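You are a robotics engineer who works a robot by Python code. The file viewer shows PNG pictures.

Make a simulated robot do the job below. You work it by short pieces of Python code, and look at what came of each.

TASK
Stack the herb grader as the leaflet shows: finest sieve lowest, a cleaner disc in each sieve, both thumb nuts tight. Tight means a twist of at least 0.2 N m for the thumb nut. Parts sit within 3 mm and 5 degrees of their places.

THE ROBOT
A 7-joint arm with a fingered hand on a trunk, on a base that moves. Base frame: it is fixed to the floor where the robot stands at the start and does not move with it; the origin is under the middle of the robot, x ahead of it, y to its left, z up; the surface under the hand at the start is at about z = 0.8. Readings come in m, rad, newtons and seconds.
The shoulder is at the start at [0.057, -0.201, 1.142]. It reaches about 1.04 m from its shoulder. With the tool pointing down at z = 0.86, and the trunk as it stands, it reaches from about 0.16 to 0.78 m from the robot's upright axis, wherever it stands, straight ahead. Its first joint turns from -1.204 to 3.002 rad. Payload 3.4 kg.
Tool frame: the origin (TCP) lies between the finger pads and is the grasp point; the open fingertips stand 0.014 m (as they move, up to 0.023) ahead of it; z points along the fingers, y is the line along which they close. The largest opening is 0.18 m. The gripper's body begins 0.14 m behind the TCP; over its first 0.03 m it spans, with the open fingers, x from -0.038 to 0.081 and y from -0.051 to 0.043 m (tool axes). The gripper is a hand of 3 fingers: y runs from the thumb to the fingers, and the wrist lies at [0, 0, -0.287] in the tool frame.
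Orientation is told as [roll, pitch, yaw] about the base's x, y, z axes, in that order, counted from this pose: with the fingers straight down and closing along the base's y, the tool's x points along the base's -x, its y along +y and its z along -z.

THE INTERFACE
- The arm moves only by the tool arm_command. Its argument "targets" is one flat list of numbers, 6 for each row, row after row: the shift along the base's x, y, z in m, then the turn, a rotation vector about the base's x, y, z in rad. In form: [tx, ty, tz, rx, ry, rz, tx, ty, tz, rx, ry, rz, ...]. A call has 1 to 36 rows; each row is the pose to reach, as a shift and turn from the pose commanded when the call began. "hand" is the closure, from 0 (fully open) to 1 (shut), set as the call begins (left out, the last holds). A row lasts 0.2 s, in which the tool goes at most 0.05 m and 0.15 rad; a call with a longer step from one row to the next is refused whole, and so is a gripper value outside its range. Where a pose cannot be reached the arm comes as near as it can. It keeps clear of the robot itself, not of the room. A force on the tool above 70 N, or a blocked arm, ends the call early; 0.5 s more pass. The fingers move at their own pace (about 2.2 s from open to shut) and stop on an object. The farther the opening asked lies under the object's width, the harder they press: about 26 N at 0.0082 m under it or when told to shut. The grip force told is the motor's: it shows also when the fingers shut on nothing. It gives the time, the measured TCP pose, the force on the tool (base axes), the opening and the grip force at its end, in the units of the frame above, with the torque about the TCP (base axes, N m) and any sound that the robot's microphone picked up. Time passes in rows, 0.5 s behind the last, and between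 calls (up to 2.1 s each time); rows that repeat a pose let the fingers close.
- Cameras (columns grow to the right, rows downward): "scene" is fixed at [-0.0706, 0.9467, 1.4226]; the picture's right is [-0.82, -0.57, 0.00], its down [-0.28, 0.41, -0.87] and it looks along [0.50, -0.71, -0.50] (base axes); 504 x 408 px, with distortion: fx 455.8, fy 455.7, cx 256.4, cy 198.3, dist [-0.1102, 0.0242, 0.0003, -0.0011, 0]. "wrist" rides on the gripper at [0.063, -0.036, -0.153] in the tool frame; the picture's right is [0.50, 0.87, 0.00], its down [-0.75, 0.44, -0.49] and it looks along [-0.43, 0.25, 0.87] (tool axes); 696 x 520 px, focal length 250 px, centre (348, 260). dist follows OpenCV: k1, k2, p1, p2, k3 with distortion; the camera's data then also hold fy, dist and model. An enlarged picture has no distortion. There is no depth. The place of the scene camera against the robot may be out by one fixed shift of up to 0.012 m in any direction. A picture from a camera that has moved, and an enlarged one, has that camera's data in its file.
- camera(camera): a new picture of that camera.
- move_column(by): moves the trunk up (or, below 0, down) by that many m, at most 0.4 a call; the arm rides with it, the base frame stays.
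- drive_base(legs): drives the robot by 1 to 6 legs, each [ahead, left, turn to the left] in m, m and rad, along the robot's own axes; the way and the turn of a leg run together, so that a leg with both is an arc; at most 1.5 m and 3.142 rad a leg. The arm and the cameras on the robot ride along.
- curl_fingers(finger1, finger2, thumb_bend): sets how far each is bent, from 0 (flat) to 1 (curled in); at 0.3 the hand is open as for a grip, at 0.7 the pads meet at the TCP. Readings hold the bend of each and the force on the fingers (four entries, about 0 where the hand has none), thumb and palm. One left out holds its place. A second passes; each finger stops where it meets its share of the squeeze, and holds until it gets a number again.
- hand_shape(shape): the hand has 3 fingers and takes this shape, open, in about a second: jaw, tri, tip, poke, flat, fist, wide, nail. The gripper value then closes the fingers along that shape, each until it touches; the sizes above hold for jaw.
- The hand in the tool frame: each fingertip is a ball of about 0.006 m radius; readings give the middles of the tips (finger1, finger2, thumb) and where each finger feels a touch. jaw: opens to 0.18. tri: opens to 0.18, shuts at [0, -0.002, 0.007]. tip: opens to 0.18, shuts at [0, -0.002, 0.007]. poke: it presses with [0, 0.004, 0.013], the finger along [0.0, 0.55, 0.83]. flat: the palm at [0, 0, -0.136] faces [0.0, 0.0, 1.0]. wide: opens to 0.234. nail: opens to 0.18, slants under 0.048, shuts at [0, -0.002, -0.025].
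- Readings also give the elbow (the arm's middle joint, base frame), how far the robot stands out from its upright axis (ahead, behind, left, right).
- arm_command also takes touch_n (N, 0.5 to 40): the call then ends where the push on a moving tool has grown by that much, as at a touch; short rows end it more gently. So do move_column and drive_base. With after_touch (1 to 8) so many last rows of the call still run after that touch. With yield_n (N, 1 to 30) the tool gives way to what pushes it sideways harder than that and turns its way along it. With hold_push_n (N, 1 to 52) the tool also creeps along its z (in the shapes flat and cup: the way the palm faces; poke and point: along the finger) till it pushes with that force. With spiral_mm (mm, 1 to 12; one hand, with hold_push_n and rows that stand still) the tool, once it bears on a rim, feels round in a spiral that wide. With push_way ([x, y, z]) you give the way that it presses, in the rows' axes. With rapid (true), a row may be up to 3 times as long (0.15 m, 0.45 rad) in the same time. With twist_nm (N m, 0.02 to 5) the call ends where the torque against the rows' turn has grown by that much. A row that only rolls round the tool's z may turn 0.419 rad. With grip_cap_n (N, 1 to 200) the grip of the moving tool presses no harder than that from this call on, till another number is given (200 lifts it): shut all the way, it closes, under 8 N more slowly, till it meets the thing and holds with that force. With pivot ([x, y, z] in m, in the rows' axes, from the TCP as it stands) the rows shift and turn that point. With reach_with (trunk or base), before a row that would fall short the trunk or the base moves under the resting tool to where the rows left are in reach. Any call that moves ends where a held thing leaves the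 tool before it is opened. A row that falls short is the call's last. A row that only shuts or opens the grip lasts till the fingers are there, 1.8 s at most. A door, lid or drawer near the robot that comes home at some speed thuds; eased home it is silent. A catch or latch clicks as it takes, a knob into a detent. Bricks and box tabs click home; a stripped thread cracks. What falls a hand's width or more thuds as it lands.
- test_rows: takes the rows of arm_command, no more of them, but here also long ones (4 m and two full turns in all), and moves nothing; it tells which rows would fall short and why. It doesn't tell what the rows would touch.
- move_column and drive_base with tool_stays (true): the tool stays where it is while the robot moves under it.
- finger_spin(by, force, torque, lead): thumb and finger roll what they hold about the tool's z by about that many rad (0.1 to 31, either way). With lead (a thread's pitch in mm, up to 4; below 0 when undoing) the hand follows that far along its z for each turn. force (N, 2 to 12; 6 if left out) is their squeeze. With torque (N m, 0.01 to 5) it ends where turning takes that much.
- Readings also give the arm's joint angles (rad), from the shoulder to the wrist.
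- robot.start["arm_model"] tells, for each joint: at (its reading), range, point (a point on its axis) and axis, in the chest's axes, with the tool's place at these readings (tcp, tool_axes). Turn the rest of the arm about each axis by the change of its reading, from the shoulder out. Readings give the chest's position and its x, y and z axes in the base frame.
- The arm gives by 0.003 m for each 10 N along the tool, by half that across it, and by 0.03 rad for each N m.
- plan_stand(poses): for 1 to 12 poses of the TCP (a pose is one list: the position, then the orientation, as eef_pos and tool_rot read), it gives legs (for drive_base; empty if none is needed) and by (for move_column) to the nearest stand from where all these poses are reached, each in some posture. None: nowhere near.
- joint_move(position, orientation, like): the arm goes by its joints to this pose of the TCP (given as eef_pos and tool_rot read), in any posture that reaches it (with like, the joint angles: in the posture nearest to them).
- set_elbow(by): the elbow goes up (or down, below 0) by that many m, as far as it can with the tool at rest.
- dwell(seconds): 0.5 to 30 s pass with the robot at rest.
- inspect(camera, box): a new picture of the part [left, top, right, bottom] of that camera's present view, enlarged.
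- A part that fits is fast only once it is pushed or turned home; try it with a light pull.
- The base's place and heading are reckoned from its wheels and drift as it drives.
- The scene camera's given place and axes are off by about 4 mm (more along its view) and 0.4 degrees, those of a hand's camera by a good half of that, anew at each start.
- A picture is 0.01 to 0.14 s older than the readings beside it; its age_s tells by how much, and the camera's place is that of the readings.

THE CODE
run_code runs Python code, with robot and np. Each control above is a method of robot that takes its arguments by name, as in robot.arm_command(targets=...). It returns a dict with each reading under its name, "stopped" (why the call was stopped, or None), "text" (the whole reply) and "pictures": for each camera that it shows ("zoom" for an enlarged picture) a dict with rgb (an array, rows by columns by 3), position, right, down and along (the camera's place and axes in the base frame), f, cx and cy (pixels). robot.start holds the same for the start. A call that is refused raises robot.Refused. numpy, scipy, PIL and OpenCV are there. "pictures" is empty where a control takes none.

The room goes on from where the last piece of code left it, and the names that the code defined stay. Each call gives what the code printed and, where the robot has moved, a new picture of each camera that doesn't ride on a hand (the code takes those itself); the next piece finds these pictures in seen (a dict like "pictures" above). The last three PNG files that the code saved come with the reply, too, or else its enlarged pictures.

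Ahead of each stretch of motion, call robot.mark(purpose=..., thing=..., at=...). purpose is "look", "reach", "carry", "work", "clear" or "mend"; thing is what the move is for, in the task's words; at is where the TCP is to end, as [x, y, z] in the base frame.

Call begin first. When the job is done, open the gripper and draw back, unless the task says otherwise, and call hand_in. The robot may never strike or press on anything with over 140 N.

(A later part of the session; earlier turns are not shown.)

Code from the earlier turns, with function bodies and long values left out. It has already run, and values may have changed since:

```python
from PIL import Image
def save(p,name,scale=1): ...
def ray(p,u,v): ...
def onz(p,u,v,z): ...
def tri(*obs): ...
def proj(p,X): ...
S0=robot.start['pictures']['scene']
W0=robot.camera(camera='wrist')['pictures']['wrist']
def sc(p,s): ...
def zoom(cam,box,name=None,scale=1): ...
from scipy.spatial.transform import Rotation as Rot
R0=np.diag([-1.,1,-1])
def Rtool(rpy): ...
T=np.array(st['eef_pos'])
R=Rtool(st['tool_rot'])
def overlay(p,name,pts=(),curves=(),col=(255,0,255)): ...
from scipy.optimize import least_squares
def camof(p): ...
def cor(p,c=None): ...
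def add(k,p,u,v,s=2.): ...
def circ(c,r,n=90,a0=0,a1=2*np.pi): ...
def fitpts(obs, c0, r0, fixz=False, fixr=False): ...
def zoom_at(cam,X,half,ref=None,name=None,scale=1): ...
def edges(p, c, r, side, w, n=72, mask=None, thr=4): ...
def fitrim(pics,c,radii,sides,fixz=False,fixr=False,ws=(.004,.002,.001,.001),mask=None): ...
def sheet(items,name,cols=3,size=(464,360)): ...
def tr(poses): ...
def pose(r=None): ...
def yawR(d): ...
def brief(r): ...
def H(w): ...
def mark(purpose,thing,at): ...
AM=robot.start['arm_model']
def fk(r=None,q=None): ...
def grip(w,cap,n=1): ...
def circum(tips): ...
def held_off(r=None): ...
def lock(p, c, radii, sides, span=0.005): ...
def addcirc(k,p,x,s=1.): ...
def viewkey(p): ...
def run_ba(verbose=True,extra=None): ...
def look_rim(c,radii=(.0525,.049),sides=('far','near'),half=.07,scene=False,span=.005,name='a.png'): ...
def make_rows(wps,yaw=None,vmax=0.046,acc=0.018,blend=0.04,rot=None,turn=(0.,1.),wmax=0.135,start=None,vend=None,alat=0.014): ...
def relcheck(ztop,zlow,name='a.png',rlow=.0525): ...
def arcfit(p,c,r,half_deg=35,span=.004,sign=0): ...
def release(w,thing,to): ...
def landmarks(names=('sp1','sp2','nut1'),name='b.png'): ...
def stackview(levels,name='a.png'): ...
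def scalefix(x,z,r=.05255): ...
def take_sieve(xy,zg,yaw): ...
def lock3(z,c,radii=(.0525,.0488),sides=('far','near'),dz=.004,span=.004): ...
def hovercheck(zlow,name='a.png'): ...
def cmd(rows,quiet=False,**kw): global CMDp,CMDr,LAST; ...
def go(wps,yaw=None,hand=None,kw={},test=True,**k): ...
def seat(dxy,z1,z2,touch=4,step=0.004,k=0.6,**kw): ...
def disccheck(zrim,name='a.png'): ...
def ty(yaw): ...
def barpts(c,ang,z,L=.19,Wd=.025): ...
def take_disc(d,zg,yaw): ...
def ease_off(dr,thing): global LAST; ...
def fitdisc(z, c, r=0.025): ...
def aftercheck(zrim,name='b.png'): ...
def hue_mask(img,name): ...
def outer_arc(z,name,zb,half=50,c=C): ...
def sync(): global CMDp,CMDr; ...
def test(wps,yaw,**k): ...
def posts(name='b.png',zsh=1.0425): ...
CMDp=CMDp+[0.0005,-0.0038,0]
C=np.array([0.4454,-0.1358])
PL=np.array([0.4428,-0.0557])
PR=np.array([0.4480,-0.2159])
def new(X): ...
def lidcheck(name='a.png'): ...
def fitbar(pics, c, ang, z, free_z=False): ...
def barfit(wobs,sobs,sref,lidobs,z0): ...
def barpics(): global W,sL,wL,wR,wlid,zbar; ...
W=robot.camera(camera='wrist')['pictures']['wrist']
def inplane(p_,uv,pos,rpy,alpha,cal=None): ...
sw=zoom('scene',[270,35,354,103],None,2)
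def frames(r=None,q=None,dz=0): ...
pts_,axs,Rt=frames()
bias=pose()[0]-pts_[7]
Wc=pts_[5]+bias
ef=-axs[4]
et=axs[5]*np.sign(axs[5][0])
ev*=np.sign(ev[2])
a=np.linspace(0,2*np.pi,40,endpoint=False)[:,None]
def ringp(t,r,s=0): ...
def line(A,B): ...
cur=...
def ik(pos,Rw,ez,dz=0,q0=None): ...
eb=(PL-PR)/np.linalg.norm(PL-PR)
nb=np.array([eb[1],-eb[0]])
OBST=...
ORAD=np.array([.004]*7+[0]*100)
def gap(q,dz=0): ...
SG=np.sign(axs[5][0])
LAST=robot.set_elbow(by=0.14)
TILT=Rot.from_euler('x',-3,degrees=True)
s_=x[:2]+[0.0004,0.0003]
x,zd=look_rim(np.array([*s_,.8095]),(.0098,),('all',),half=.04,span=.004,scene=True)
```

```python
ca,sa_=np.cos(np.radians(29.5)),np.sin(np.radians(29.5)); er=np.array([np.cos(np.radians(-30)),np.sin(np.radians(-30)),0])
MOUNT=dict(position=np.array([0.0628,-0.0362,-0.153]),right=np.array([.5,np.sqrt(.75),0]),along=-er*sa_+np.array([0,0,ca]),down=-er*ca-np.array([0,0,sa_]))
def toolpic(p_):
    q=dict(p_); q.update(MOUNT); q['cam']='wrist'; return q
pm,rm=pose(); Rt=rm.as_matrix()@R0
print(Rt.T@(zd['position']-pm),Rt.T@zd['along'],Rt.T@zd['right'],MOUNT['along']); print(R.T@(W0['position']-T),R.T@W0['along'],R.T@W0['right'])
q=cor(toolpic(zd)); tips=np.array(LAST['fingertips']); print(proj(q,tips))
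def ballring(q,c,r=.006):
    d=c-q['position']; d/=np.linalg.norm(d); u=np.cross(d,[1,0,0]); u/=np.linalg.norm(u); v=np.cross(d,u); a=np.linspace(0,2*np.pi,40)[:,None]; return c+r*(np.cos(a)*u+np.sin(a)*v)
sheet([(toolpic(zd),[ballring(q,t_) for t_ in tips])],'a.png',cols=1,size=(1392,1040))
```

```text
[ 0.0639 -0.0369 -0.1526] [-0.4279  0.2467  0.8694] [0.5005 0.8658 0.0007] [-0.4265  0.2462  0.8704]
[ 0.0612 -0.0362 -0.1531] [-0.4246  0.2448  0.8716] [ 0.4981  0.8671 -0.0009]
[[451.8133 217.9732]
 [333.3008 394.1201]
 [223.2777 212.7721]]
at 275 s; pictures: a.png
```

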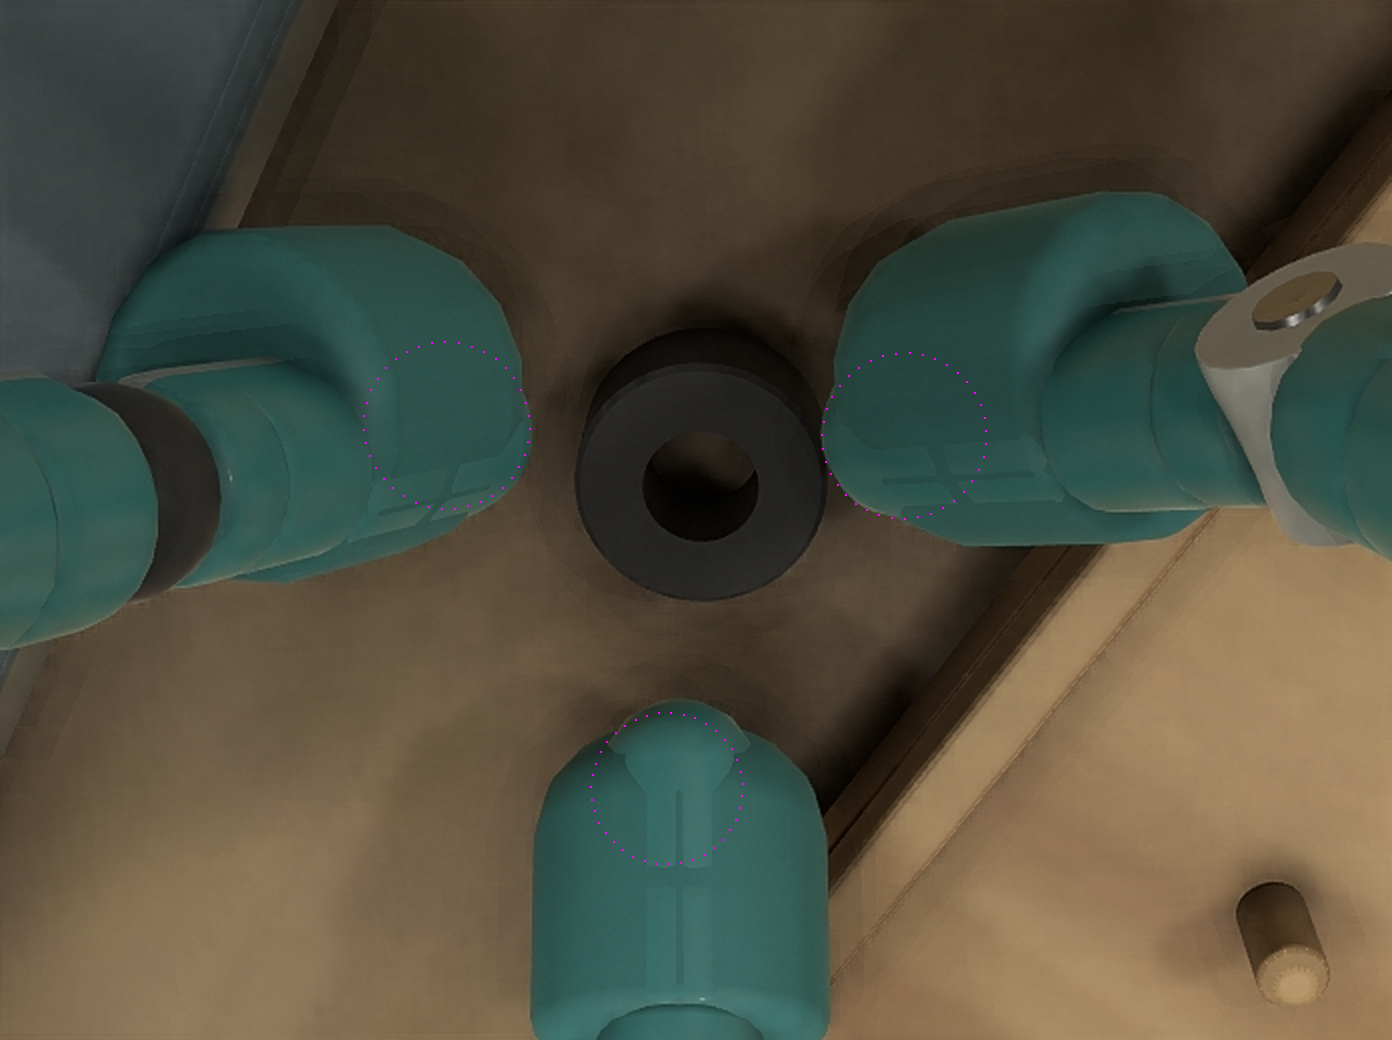

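```python
def steady(p_):
    pm,rm=pose(); Rt=rm.as_matrix()@R0; q=dict(p_); q['cam']='wrist'
    q['position']=pm+Rt@MOUNT['position']
    for k in('right','down','along'): q[k]=Rt@MOUNT[k]
    return q
_zoom0=zoom
def zoom(cam,box,name=None,scale=1):
    p_=_zoom0(cam,box,name,scale); return steady(p_) if cam=='wrist' else p_
z=steady(zd); x,_,e=lock(z,(0.404,0.0085,.8095),(.0099,),('far',),span=.004); pm,_=pose(); print(x,e,x[:3]-pm)
dxy=x[:2]-(pm[:2]+[0,-0.0004]); print(dxy); assert np.linalg.norm(dxy)<0.004
r=seat(dxy,0.822,0.8125,touch=2,step=0.003,k=0.0); print(r['finger forces'])
x,zd=look_rim(np.array([*x[:2],.8095]),(.0099,),('far',),half=.035,span=.004,scene=True)
```

```text
[0.4038 0.0088 0.8095 0.0099] [1e-05, 38, 38] [-0.0022 -0.0003 -0.0174]
[-0.0022  0.0001]
t 277.5 pos [0.404  0.0107 0.8149] rot [-2.81  0.06  0.  ] F [-1.4, -0.7, 2.5] M [0.04, 0.05, 0.05] w 0.0257 gf 0.0 STOP: stopped in row 7: the force on the tool changed by as much as was asked; the commanded pose now lies on the row's line, as far along as the tool got
   err [0.0001 0.0008 0.    ] [ 0.19  0.06 -0.  ]
[1.2, 0.7, 0.0, 0.0, 0.0, 0.1]
rim [0.4047 0.0096 0.8095 0.01  ] [2e-05, 33, 36] rel [ 0.0007 -0.0011 -0.0054]
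at 277 s; pictures: scene, a.png
```

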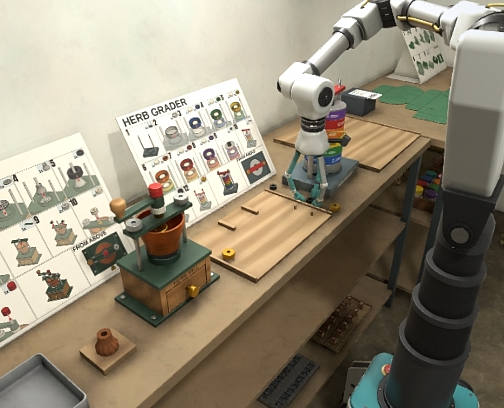

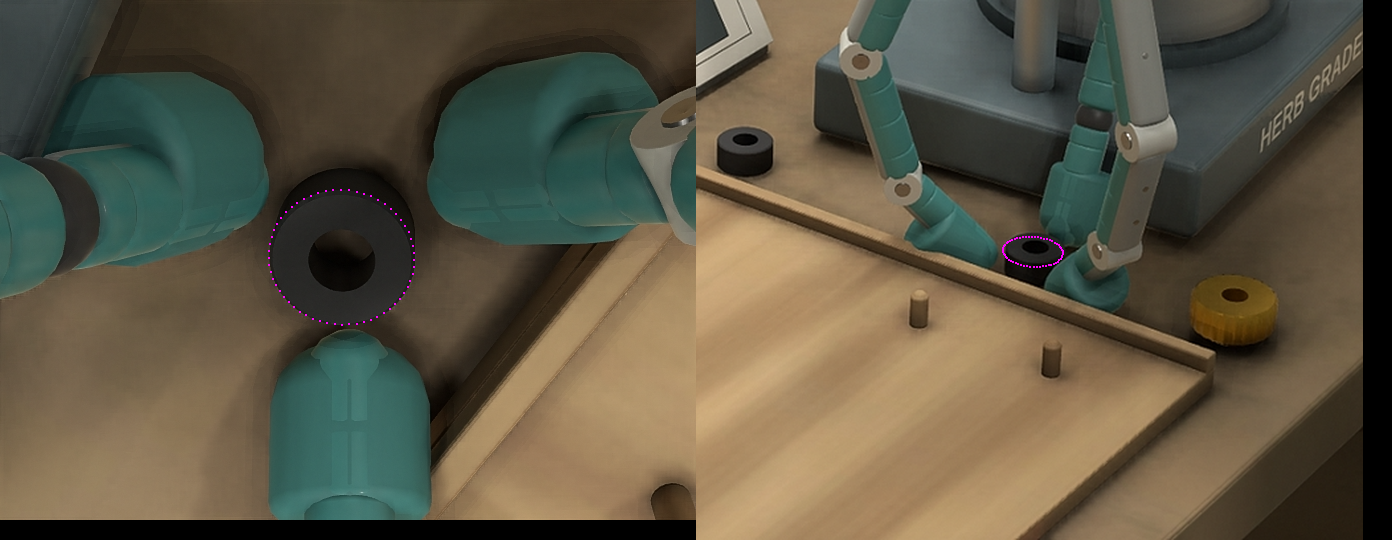

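```python
r=grip(0.008,5); print(held_off(),r.get('touch'))
x,zd=look_rim(np.array([*(pose()[0][:2]+held_off()[0]),.8100]),(.0099,),('far',),half=.035,span=.004,scene=True)
```

```text
t 278.3 pos [0.4042 0.0106 0.8145] rot [-2.81  0.06  0.  ] F [-0.2, -0.5, 0.2] M [0.01, -0.01, 0.0] w 0.0173 gf 4.8 STOP: None
   err [ 0.0003  0.0007 -0.0004] [ 0.19  0.06 -0.  ]
ff [3.6, 3.5, 0.1, 0.0, 4.0, 0.1] tips [[0.0118, 0.0072, 0.0072], [-0.0123, 0.0072, 0.0066], [0.0001, -0.0139, 0.0072]]
(array([0.0002, 0.0001]), np.float64(0.013992292786712204)) [[0.0089, 0.0041, 0.0068], [-0.0091, 0.0043, 0.0065], [-0.0001, -0.01, 0.0072]]
rim [0.4039 0.0095 0.81   0.01  ] [4e-05, 29, 32] rel [-0.0003 -0.0011 -0.0045]
at 278 s; pictures: scene, a.png
```

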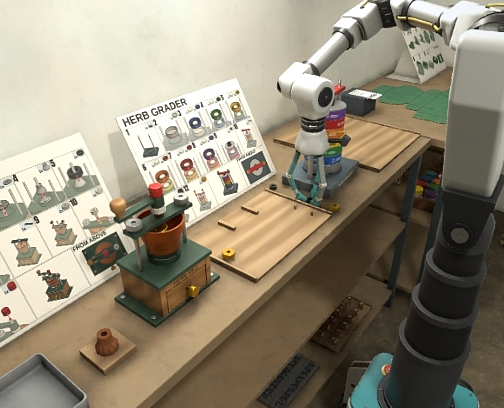

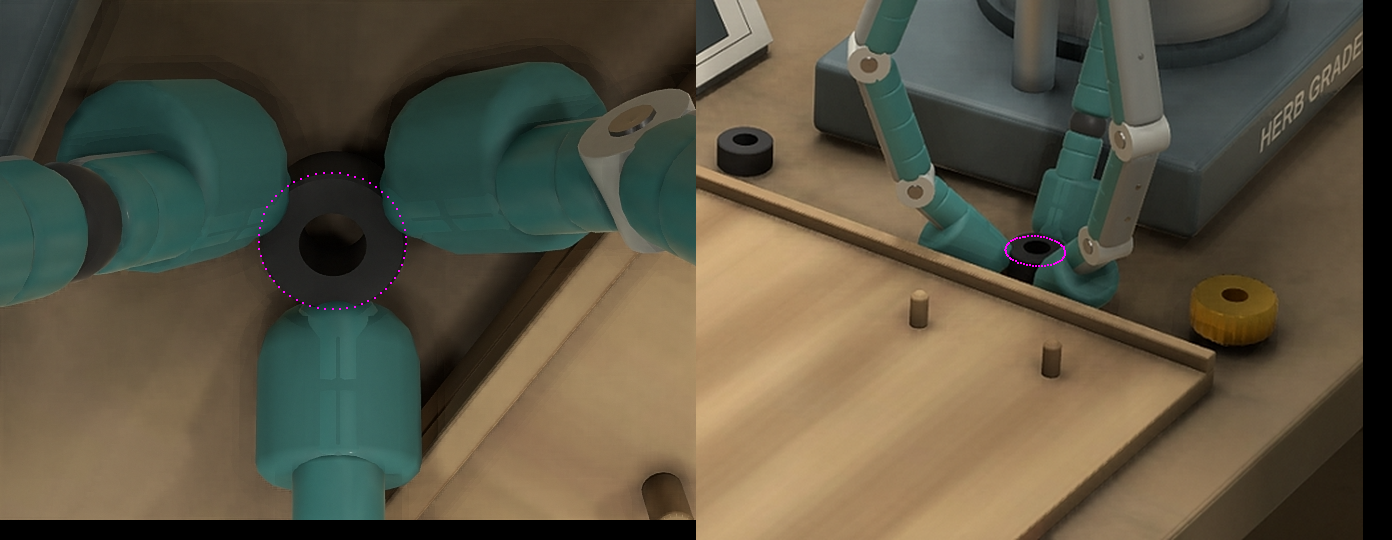

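```python
mark('carry','black spacer',(*PL,1.067))
p=CMDp.copy()
go([(*p[:2],0.84),(0.402,0.04,0.90),(0.402,0.045,1.07),(0.425,0.0,1.112),(*PL,1.112),(*PL,1.096)],rot=yawR(30)*TILT,blend=[.012,.03,.04,.025,.012],turn=(.25,.85))
print(LAST['joint angles'],LAST['elbow'],LAST['finger forces'],held_off())
def studpics(stud,name='a.png'):
    global wz,sz,W
    W=steady(robot.camera(camera='wrist')['pictures']['wrist']); pm,_=pose()
    wz=zoom_at('wrist',(*stud,pm[2]-.012),.024,W,scale=1.3); sz=zoom_at('scene',(*stud,pm[2]-.015),.02,S0,scale=2)
    im=Image.fromarray(sz['rgb']); w_,h_=im.size; u,v=proj(cor(sz),[*stud,pm[2]-.015])[0]; l_,t_=int(np.clip(u-225,0,w_-450)),int(np.clip(v-170,0,h_-340))
    sz=dict(sz); sz['rgb']=sz['rgb'][t_:t_+340,l_:l_+450]; sz['cx']-=l_; sz['cy']-=t_; sz=sc(sz,2)
    M=Image.new('RGB',(1805,680)); M.paste(Image.fromarray(wz['rgb']),(0,0)); M.paste(Image.fromarray(sz['rgb']),(905,0)); M.save(name)
studpics(PL)
```

```text
t 281.4 pos [ 0.4425 -0.0549  1.0946] rot [-2.69  0.   30.14] F [0.1, 0.4, 0.0] M [-0.02, 0.02, 0.01] w 0.0175 gf 5.1 STOP: None
   err [-0.0003  0.0008 -0.0014] [0.27 0.15 0.14]
[2.107, 0.874, -1.847, 1.911, -1.279, 1.6, 2.026] [0.2649, -0.351, 1.3742] [4.1, 4.1, 0.0, 0.0, 5.2, 0.1] (array([0.0002, 0.0002]), np.float64(0.013992292786712204))
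at 281 s; pictures: scene, a.png
```

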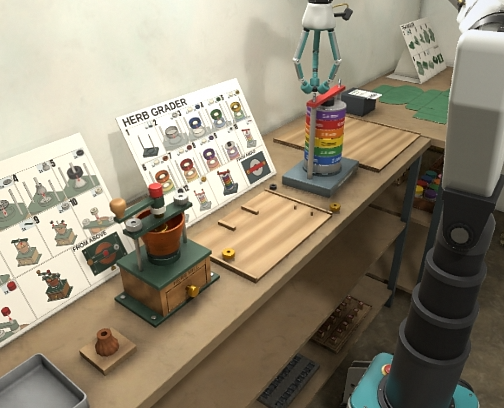

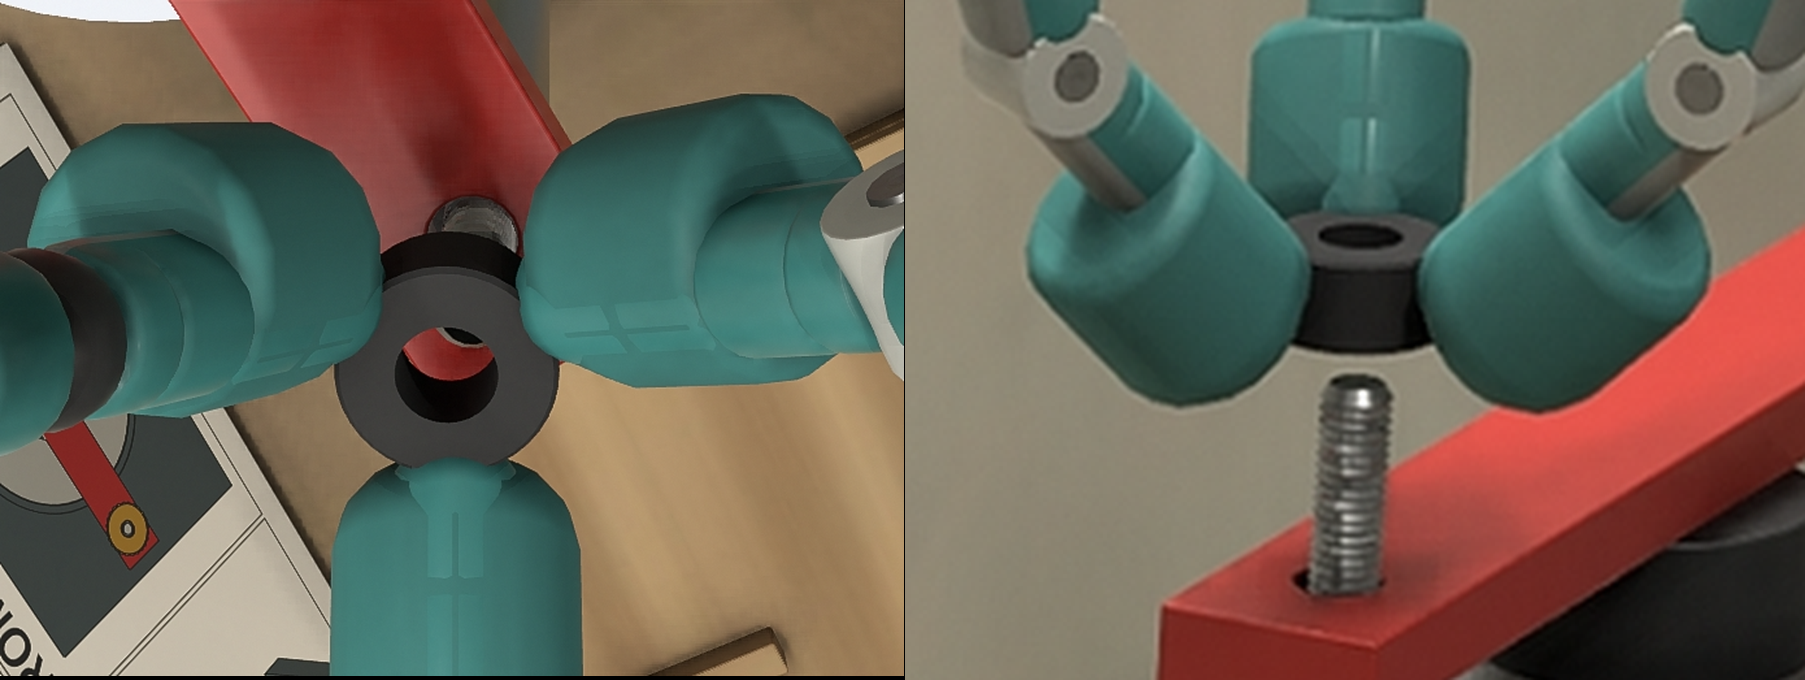

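```python
pm,_=pose(); qw,qs=cor(wz),cor(sz)
xs,_,e=lock(wz,(*pm[:2],pm[2]-.0045),(.0046,),('all',),span=.003); print('bore',xs,e)
xo,_,e=lock(wz,xs[:3],(.0099,),('far',),span=.001); print('outer',xo,e)
print('stud root',onz(qw,478.5,233,1.0525),'stud top',onz(qw,472,314,1.0746))
print('tri spacer',tri((qw,*proj(qw,xs[:3])[0]),(qs,1361-905,236)),'tri stud',tri((qw,472,314),(qs,1358-905,381)),tri((qw,478.5,233),(qs,1346-905,586)))
sheet([(wz,[circ(xs[:3],xs[3],30),circ(xs[:3]-[0,0,.01],xs[3],30),circ(onz(qw,478.5,233,1.0525),.004,30),circ(onz(qw,472,314,1.0746),.003,30)])],'a.png',cols=1,size=(1300,972))
```

```text
bore [ 0.4431 -0.0556  1.0901  0.0046] [1e-05, 65, 68]
outer [ 0.4429 -0.056   1.0901  0.01  ] [7e-05, 32, 36]
stud root [ 0.4416 -0.055   1.0525] stud top [ 0.4417 -0.0545  1.0746]
tri spacer (array([ 0.4431, -0.0558,  1.0908]), [0.0001, 0.0001]) tri stud (array([ 0.4417, -0.0548,  1.0756]), [0.0002, 0.0002]) (array([ 0.4417, -0.0551,  1.053 ]), [0.0002, 0.0002])
at 281 s; pictures: a.png
```

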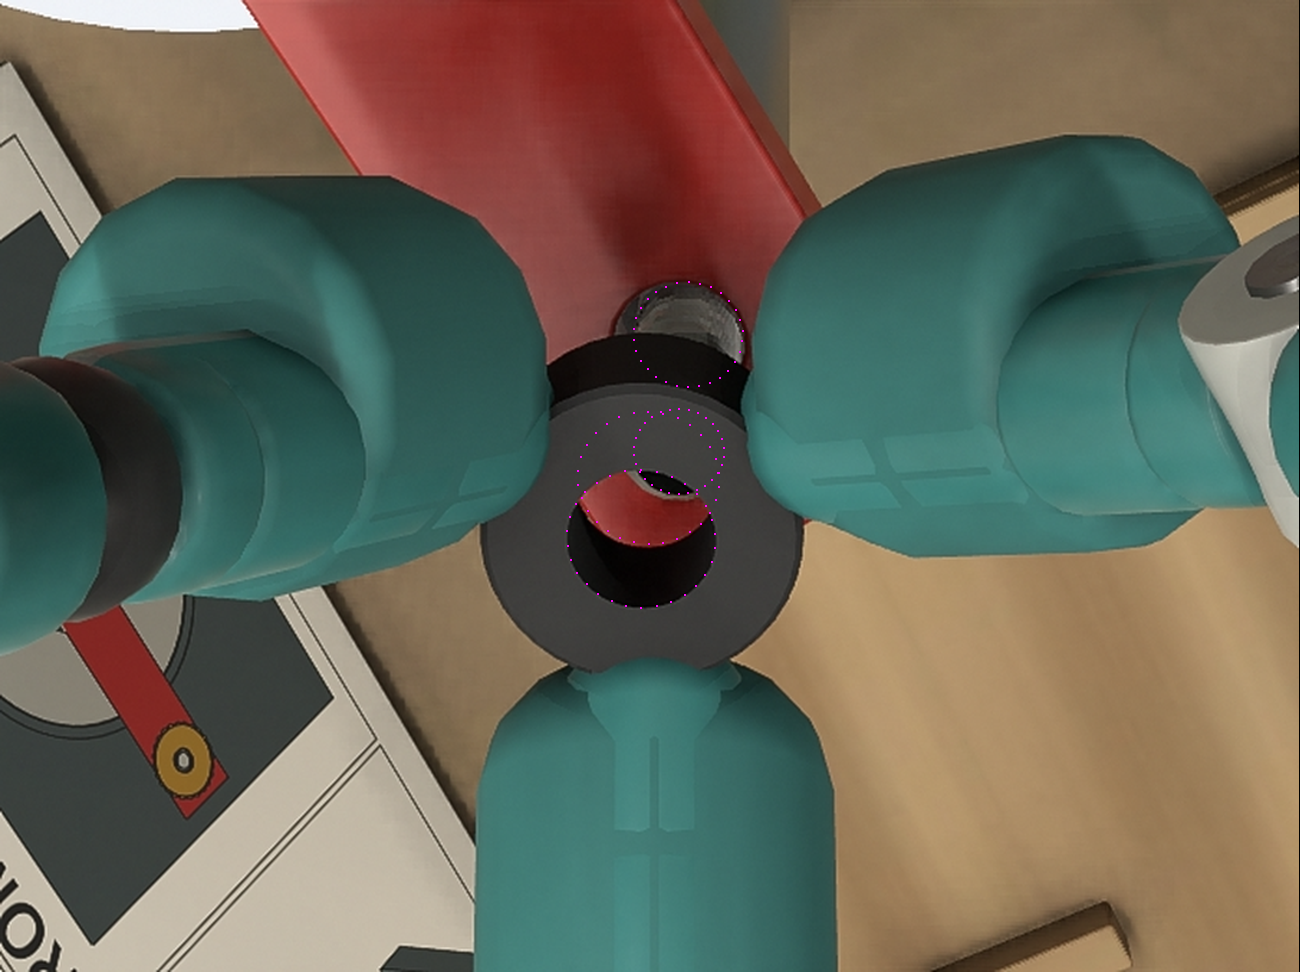

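```python
r=seat([-0.0014,0.0009],1.091,1.063,touch=2.0,step=0.003,k=0.3); print(r['finger forces'])
studpics(PL)
```

```text
t 284.5 pos [ 0.4411 -0.057   1.0684] rot [-2.69  0.   30.14] F [1.2, 0.8, 0.3] M [0.01, 0.0, 0.01] w 0.018 gf 4.8 STOP: stopped in row 12: the force on the tool changed by as much as was asked; the commanded pose now lies on the row's line, as far along as the tool got
   err [-0.0002 -0.0024  0.    ] [0.27 0.15 0.14]
[4.0, 4.4, 0.1, 0.0, 5.4, 0.1]
at 284 s; pictures: scene, a.png
```

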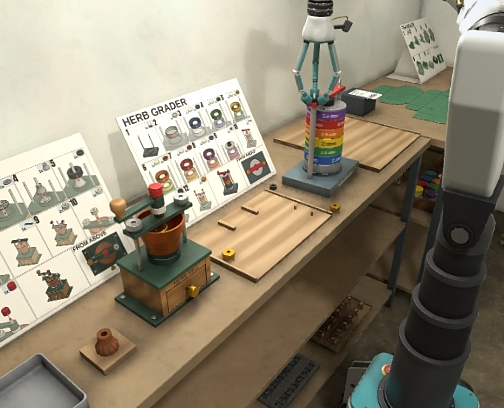

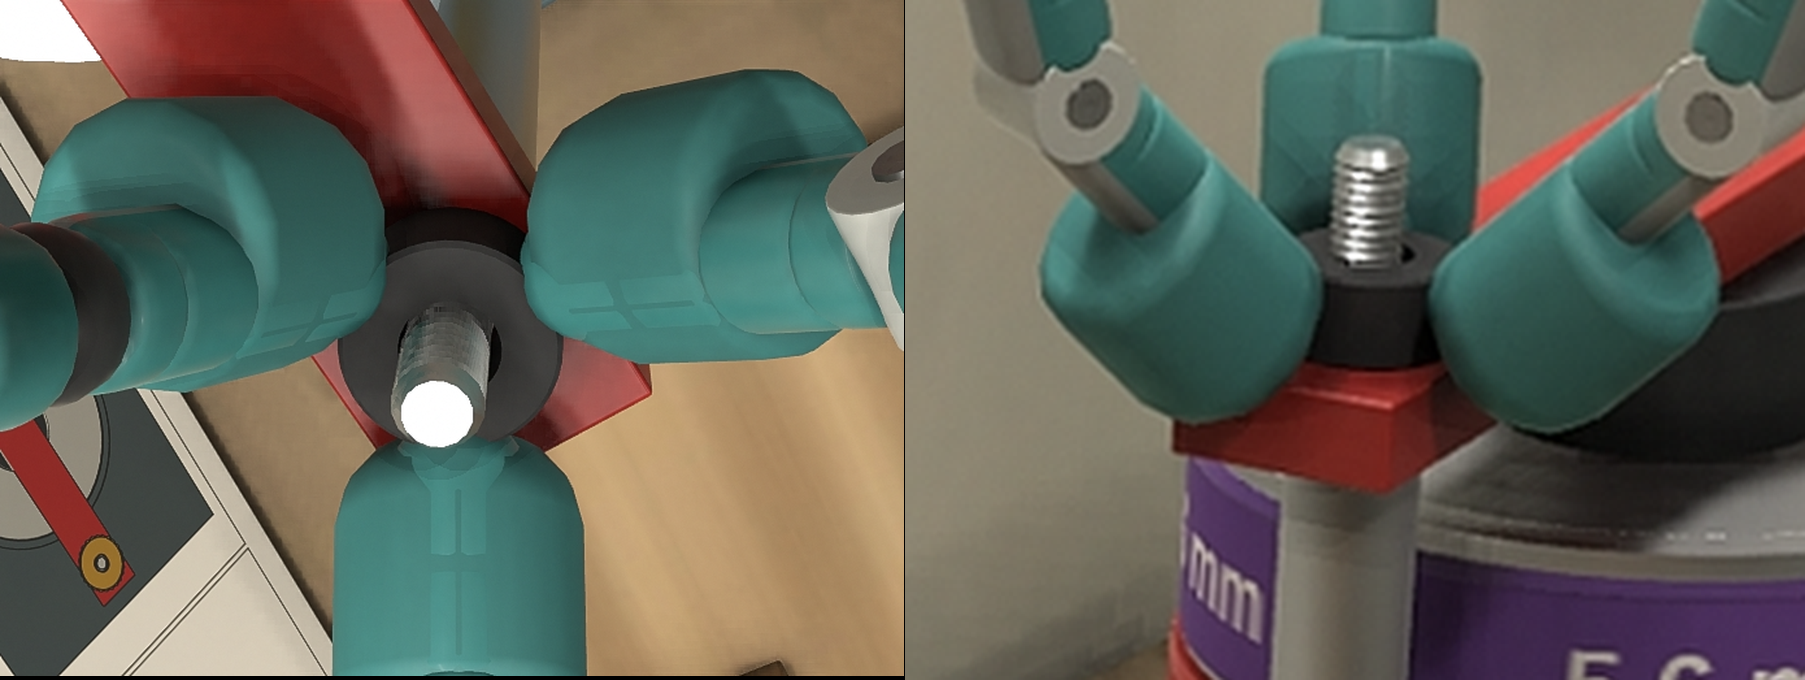

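```python
p=CMDp.copy(); release(0.028,'black spacer',(*p[:2],1.105))
sp=np.array([0.5262,0.0002])
mark('reach','black spacer',(*sp,0.8145))
go([(*p[:2],1.108),(0.52,0.02,1.108),(0.525,0.012,0.92),(*sp,0.86),(*sp,0.842)],rot=yawR(138),blend=[.018,.05,.03,.01],turn=(.08,.6))
print(LAST['joint angles'],LAST['elbow'],gap(np.array(LAST['joint angles'])))
x,zd=look_rim(np.array([*sp,.8098]),(.0099,),('far',),half=.045,span=.006)
zoom('scene',[220,40,370,215],'b.png',2);
```

```text
t 285.6 pos [ 0.4412 -0.0567  1.0683] rot [-2.69  0.   30.14] F [-0.2, 0.6, 0.1] M [0.02, 0.01, -0.03] w 0.027 gf 0.0 STOP: None
   err [-0.0001 -0.0021 -0.0001] [0.27 0.15 0.14]
t 290.3 pos [ 0.5275 -0.0003  0.8401] rot [  0.23  -0.23 137.62] F [0.1, -1.3, -0.3] M [0.0, 0.0, -0.03] w 0.029 gf 0.1 STOP: None
   err [ 0.0013 -0.0005 -0.0019] [-0.02  0.32 -0.38]
[1.597, 0.651, -1.874, 1.593, -1.585, 1.269, 0.101] [0.3488, -0.2889, 1.2395] (array([0.067, 0.09 , 0.045, 0.048, 0.04 , 0.047]), array([233.,  18.]))
rim [ 0.5283 -0.0001  0.8098  0.0099] [2e-05, 38, 38] rel [ 0.0008  0.0002 -0.0303]
at 290 s; pictures: scene, a.png, b.png
```

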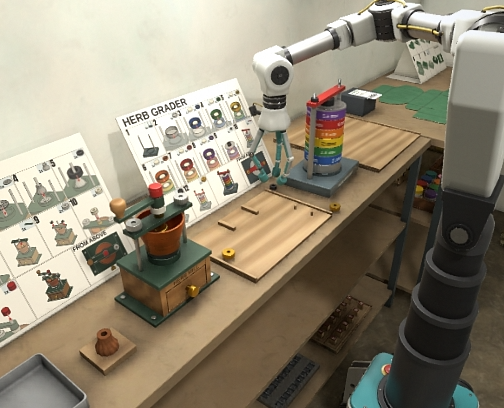

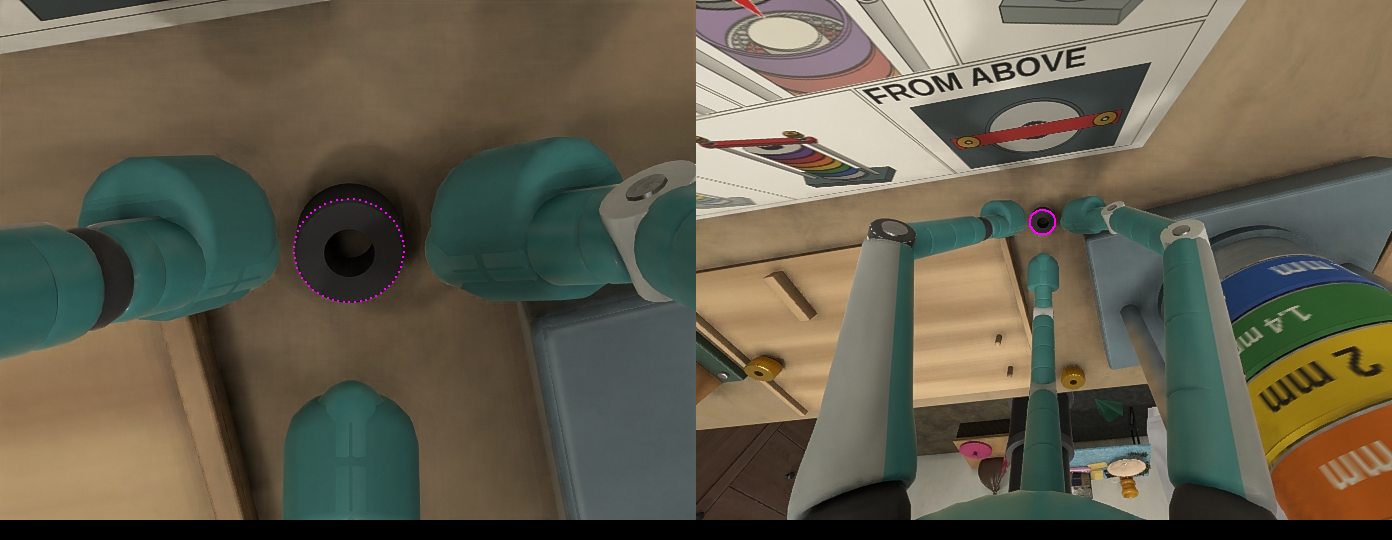

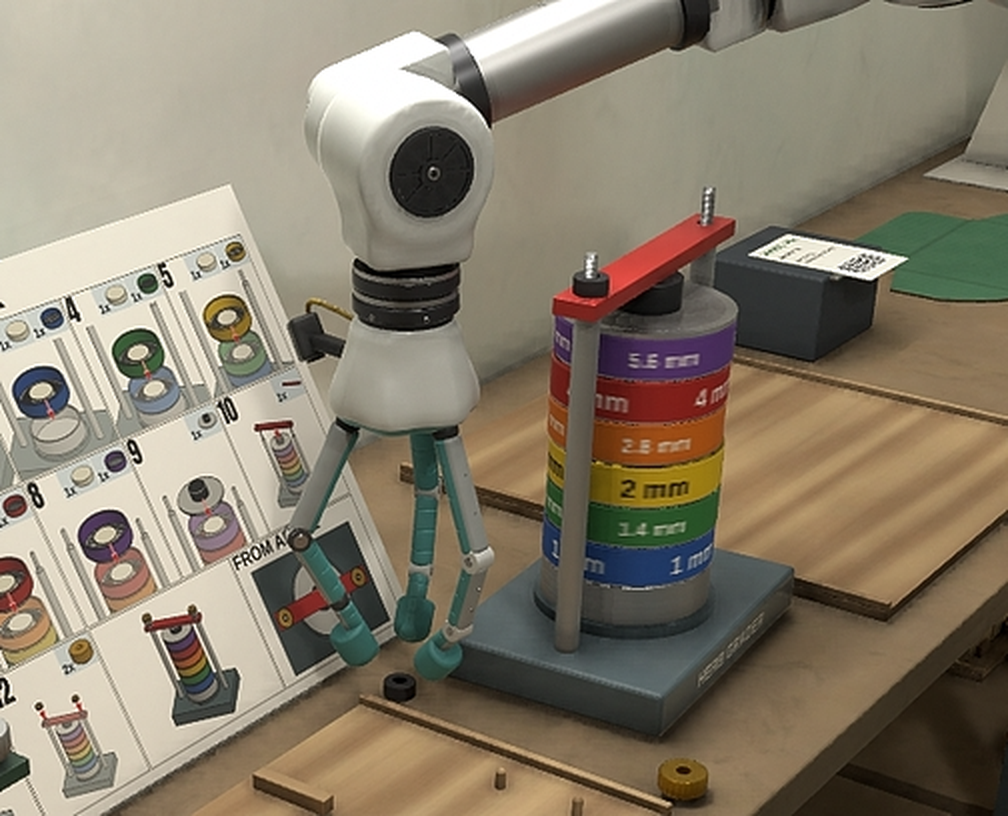

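```python
pm,_=pose()
r=seat(x[:2]-pm[:2],0.826,0.8125,touch=2,step=0.005,k=0.2); print(r['finger forces'])
assert pose()[0][2]<0.8165
r=grip(0.008,5); o,rad=held_off(); print(o,rad)
assert 0.0125<rad<0.0165 and min(r['finger forces'][0],r['finger forces'][1],r['finger forces'][4])>2
mark('carry','black spacer',(*PR,1.067))
p=CMDp.copy()
go([(*p[:2],0.85),(0.53,0.005,1.08),(0.50,-0.15,1.114),(*PR,1.114),(*PR,1.096)],rot=yawR(150),blend=[.02,.05,.04,.012],turn=(.5,.9))
print(LAST['joint angles'],LAST['elbow'],LAST['finger forces'],held_off())
studpics(PR)
```

```text
t 292.5 pos [0.5274 0.0017 0.8156] rot [  0.23  -0.23 137.62] F [-0.5, -0.2, 1.4] M [-0.03, 0.03, 0.03] w 0.0295 gf 0.0 STOP: stopped in row 7: the force on the tool changed by as much as was asked; the commanded pose now lies on the row's line, as far along as the tool got
   err [0.0001 0.0014 0.    ] [-0.02  0.32 -0.38]
[0.0, 1.5, 0.0, 0.0, 0.1, 0.1]
t 293.6 pos [0.5277 0.0016 0.8153] rot [  0.23  -0.11 137.62] F [-0.4, 0.9, 1.7] M [-0.01, 0.03, 0.02] w 0.0167 gf 4.6 STOP: None
   err [ 0.0004  0.0013 -0.0003] [-0.09  0.24 -0.38]
ff [4.3, 5.0, 0.1, 0.1, 4.5, 0.0] tips [[0.0122, 0.0069, 0.0071], [-0.013, 0.0087, 0.0068], [0.0003, -0.0125, 0.0068]]
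[-0.0017 -0.0006] 0.014099508206146921
t 297.2 pos [ 0.4485 -0.2173  1.0946] rot [  0.17  -0.34 149.77] F [0.0, -0.8, 0.7] M [-0.02, -0.04, 0.03] w 0.0154 gf 4.9 STOP: None
   err [ 0.0005 -0.0014 -0.0014] [ 0.02  0.38 -0.23]
[1.957, 1.218, -1.662, 1.798, -1.398, 1.785, -0.464] [0.1755, -0.4269, 1.3057] [4.4, 3.9, 0.0, 0.0, 4.8, 0.0] (array([-0.0015, -0.0009]), np.float64(0.014099508206146921))
at 297 s; pictures: scene, a.png
```

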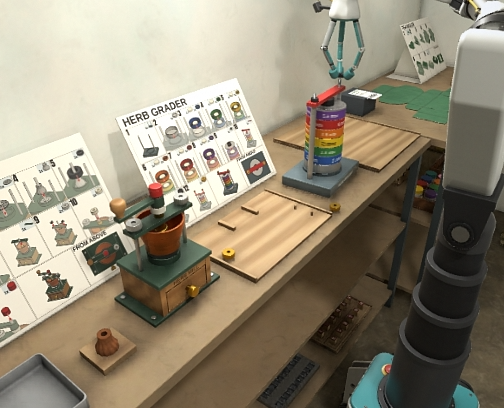

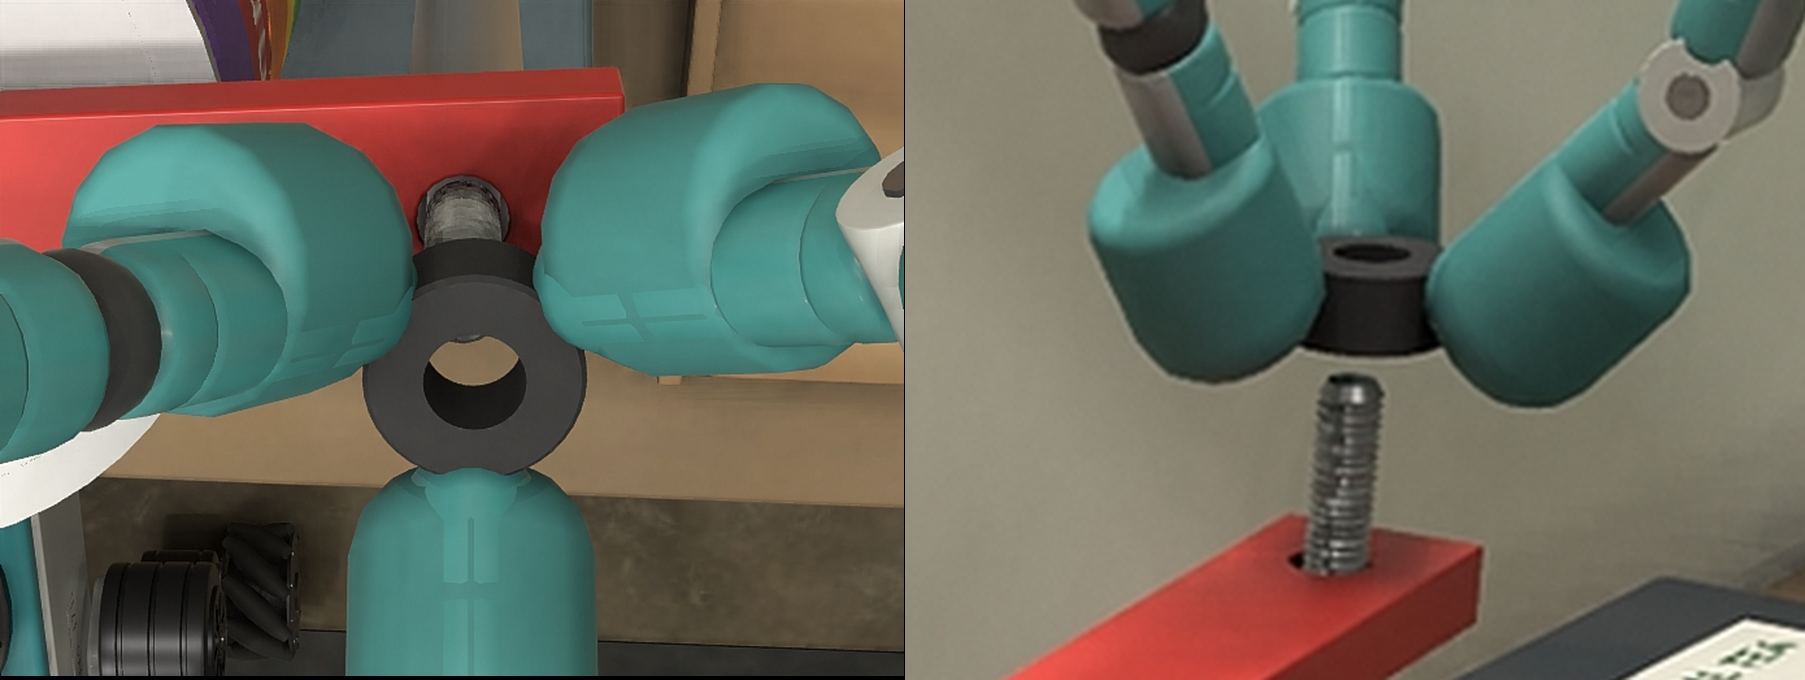

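```python
pm,_=pose(); qw,qs=cor(wz),cor(sz)
xs,_,e=lock(wz,(*pm[:2],pm[2]-.005),(.0046,),('all',),span=.003); print('bore',xs,e)
A=tri((qw,*proj(qw,xs[:3])[0]),(qs,1372-905,253)); B=tri((qw,464,305),(qs,1351-905,381)); D=tri((qw,464,222),(qs,1338-905,565)); print(A,B,D)
dxy=(B[0][:2]+D[0][:2])/2-A[0][:2]; print(dxy,pm-CMDp); assert np.linalg.norm(dxy)<0.003
r=seat(dxy,1.091,1.063,touch=2.0,step=0.003,k=0.4); print(r['finger forces'])
studpics(PR)
```

```text
bore [ 0.447  -0.2177  1.0896  0.0046] [2e-05, 64, 72]
(array([ 0.4475, -0.2175,  1.0899]), [0.0004, 0.0004]) (array([ 0.4483, -0.2166,  1.0747]), [0.0002, 0.0002]) (array([ 0.4481, -0.2166,  1.0525]), [0.0, 0.0])
[0.0008 0.0009] [ 0.0005 -0.0014 -0.0014]
t 300.1 pos [ 0.4487 -0.2169  1.0672] rot [  0.17  -0.34 149.77] F [0.4, -0.9, 1.7] M [0.01, -0.02, 0.0] w 0.0158 gf 5.2 STOP: stopped in row 12: the force on the tool changed by as much as was asked; the commanded pose now lies on the row's line, as far along as the tool got
   err [-0.0003 -0.0014  0.    ] [ 0.02  0.38 -0.23]
[4.8, 4.3, 0.0, 0.1, 5.6, 0.0]
at 300 s; pictures: scene, a.png
```

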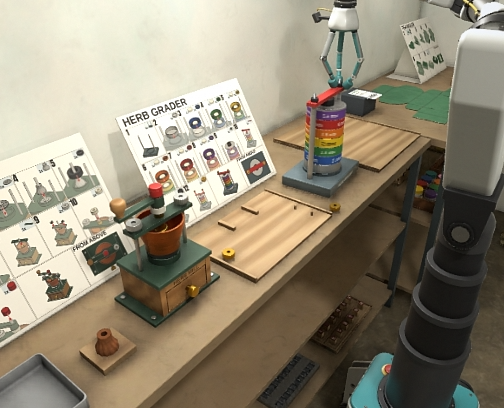

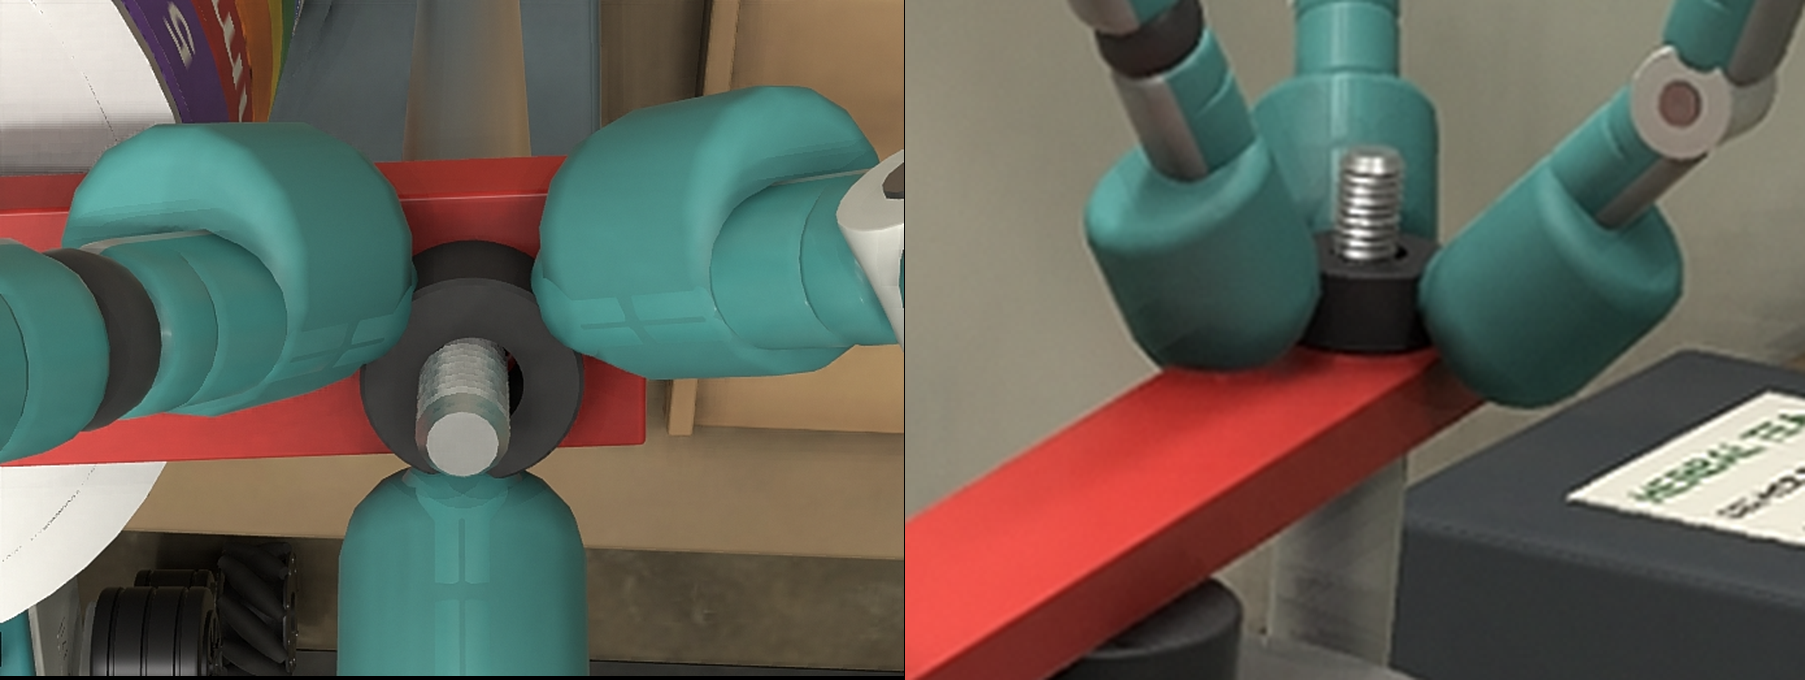

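```python
n1=np.array([0.3328,0.0068])
for ez in(1.18,1.22,1.3):
    q,e=ik(np.array([*n1,0.8165]),yawR(240),ez,0,q0=np.array([1.5,.75,-1.75,2.0,-1.7,1.38,-1.3])); print(ez,round(e,4),*gap(q),np.round(q,2))
p=CMDp.copy()
print(test([(*p[:2],1.108),(0.34,-0.08,1.108),(0.325,0.01,0.98),(*n1,0.87),(*n1,0.848)],240,blend=[.018,.06,.04,.01],turn=(.08,.65)))
```

```text
1.18 0.0 [0.053 0.024 0.026 0.089 0.063 0.074] [259.  10.] [ 1.36  0.82 -1.73  2.16 -1.9   1.39 -1.24]
1.22 0.0 [0.053 0.023 0.025 0.089 0.063 0.074] [261.  17.] [ 1.53  0.78 -1.92  2.16 -1.85  1.27 -1.2 ]
1.3 0.0 [0.052 0.025 0.028 0.09  0.063 0.074] [265.  32.] [ 1.81  0.64 -2.26  2.15 -1.75  1.01 -1.13]
every row is in reach
at 300 s; pictures: scene
```

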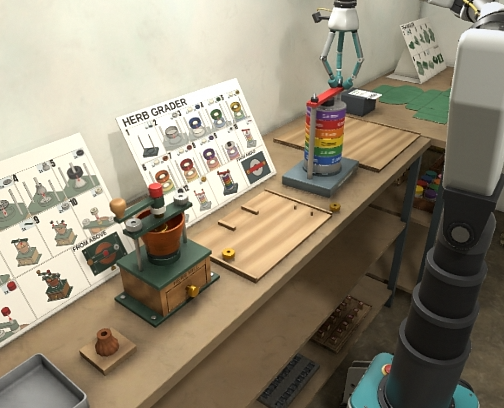

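```python
release(0.04,'black spacer',(*p[:2],1.105))
mark('reach','thumb nut',(*n1,0.8165))
go([(*p[:2],1.108),(0.34,-0.08,1.108),(0.325,0.01,0.98),(*n1,0.87),(*n1,0.848)],240,blend=[.018,.06,.04,.01],turn=(.08,.65))
print(LAST['joint angles'],LAST['elbow'],gap(np.array(LAST['joint angles'])),LAST['fingertips'])
x,zd=look_rim(np.array([*n1,.815]),(.0138,),('far',),half=.04,span=.006)
sn=zoom_at('scene',(*n1,.81),.02,S0,scale=2); save(sn,'b.png')
zstk=zoom('wrist',[348,230,696,520],'c.png',1.5)
```

```text
t 301.7 pos [ 0.4489 -0.2168  1.0668] rot [  0.17  -0.34 149.77] F [0.6, -0.4, 0.5] M [-0.02, 0.0, -0.02] w 0.0406 gf 0.0 STOP: None
   err [-0.0001 -0.0013 -0.0004] [ 0.02  0.38 -0.23]
t 306.7 pos [0.332  0.0065 0.8495] rot [   0.17   -0.23 -119.98] F [0.2, 0.7, 0.8] M [-0.02, -0.02, -0.02] w 0.0398 gf 0.0 STOP: None
   err [-0.0008 -0.0003  0.0015] [-0.28 -0.03  0.02]
[1.497, 0.81, -1.798, 2.203, -1.815, 1.379, -1.204] [0.3101, -0.338, 1.218] (array([0.073, 0.042, 0.045, 0.104, 0.072, 0.078]), array([261.,  11.])) [[0.0236, 0.0134, 0.0076], [-0.0231, 0.0126, 0.0071], [-0.0001, -0.0258, 0.0061]]
rim [0.3317 0.0081 0.815  0.013 ] [1e-05, 39, 39] rel [-0.0003  0.0016 -0.0345]
at 307 s; pictures: scene, a.png, b.png, c.png
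```

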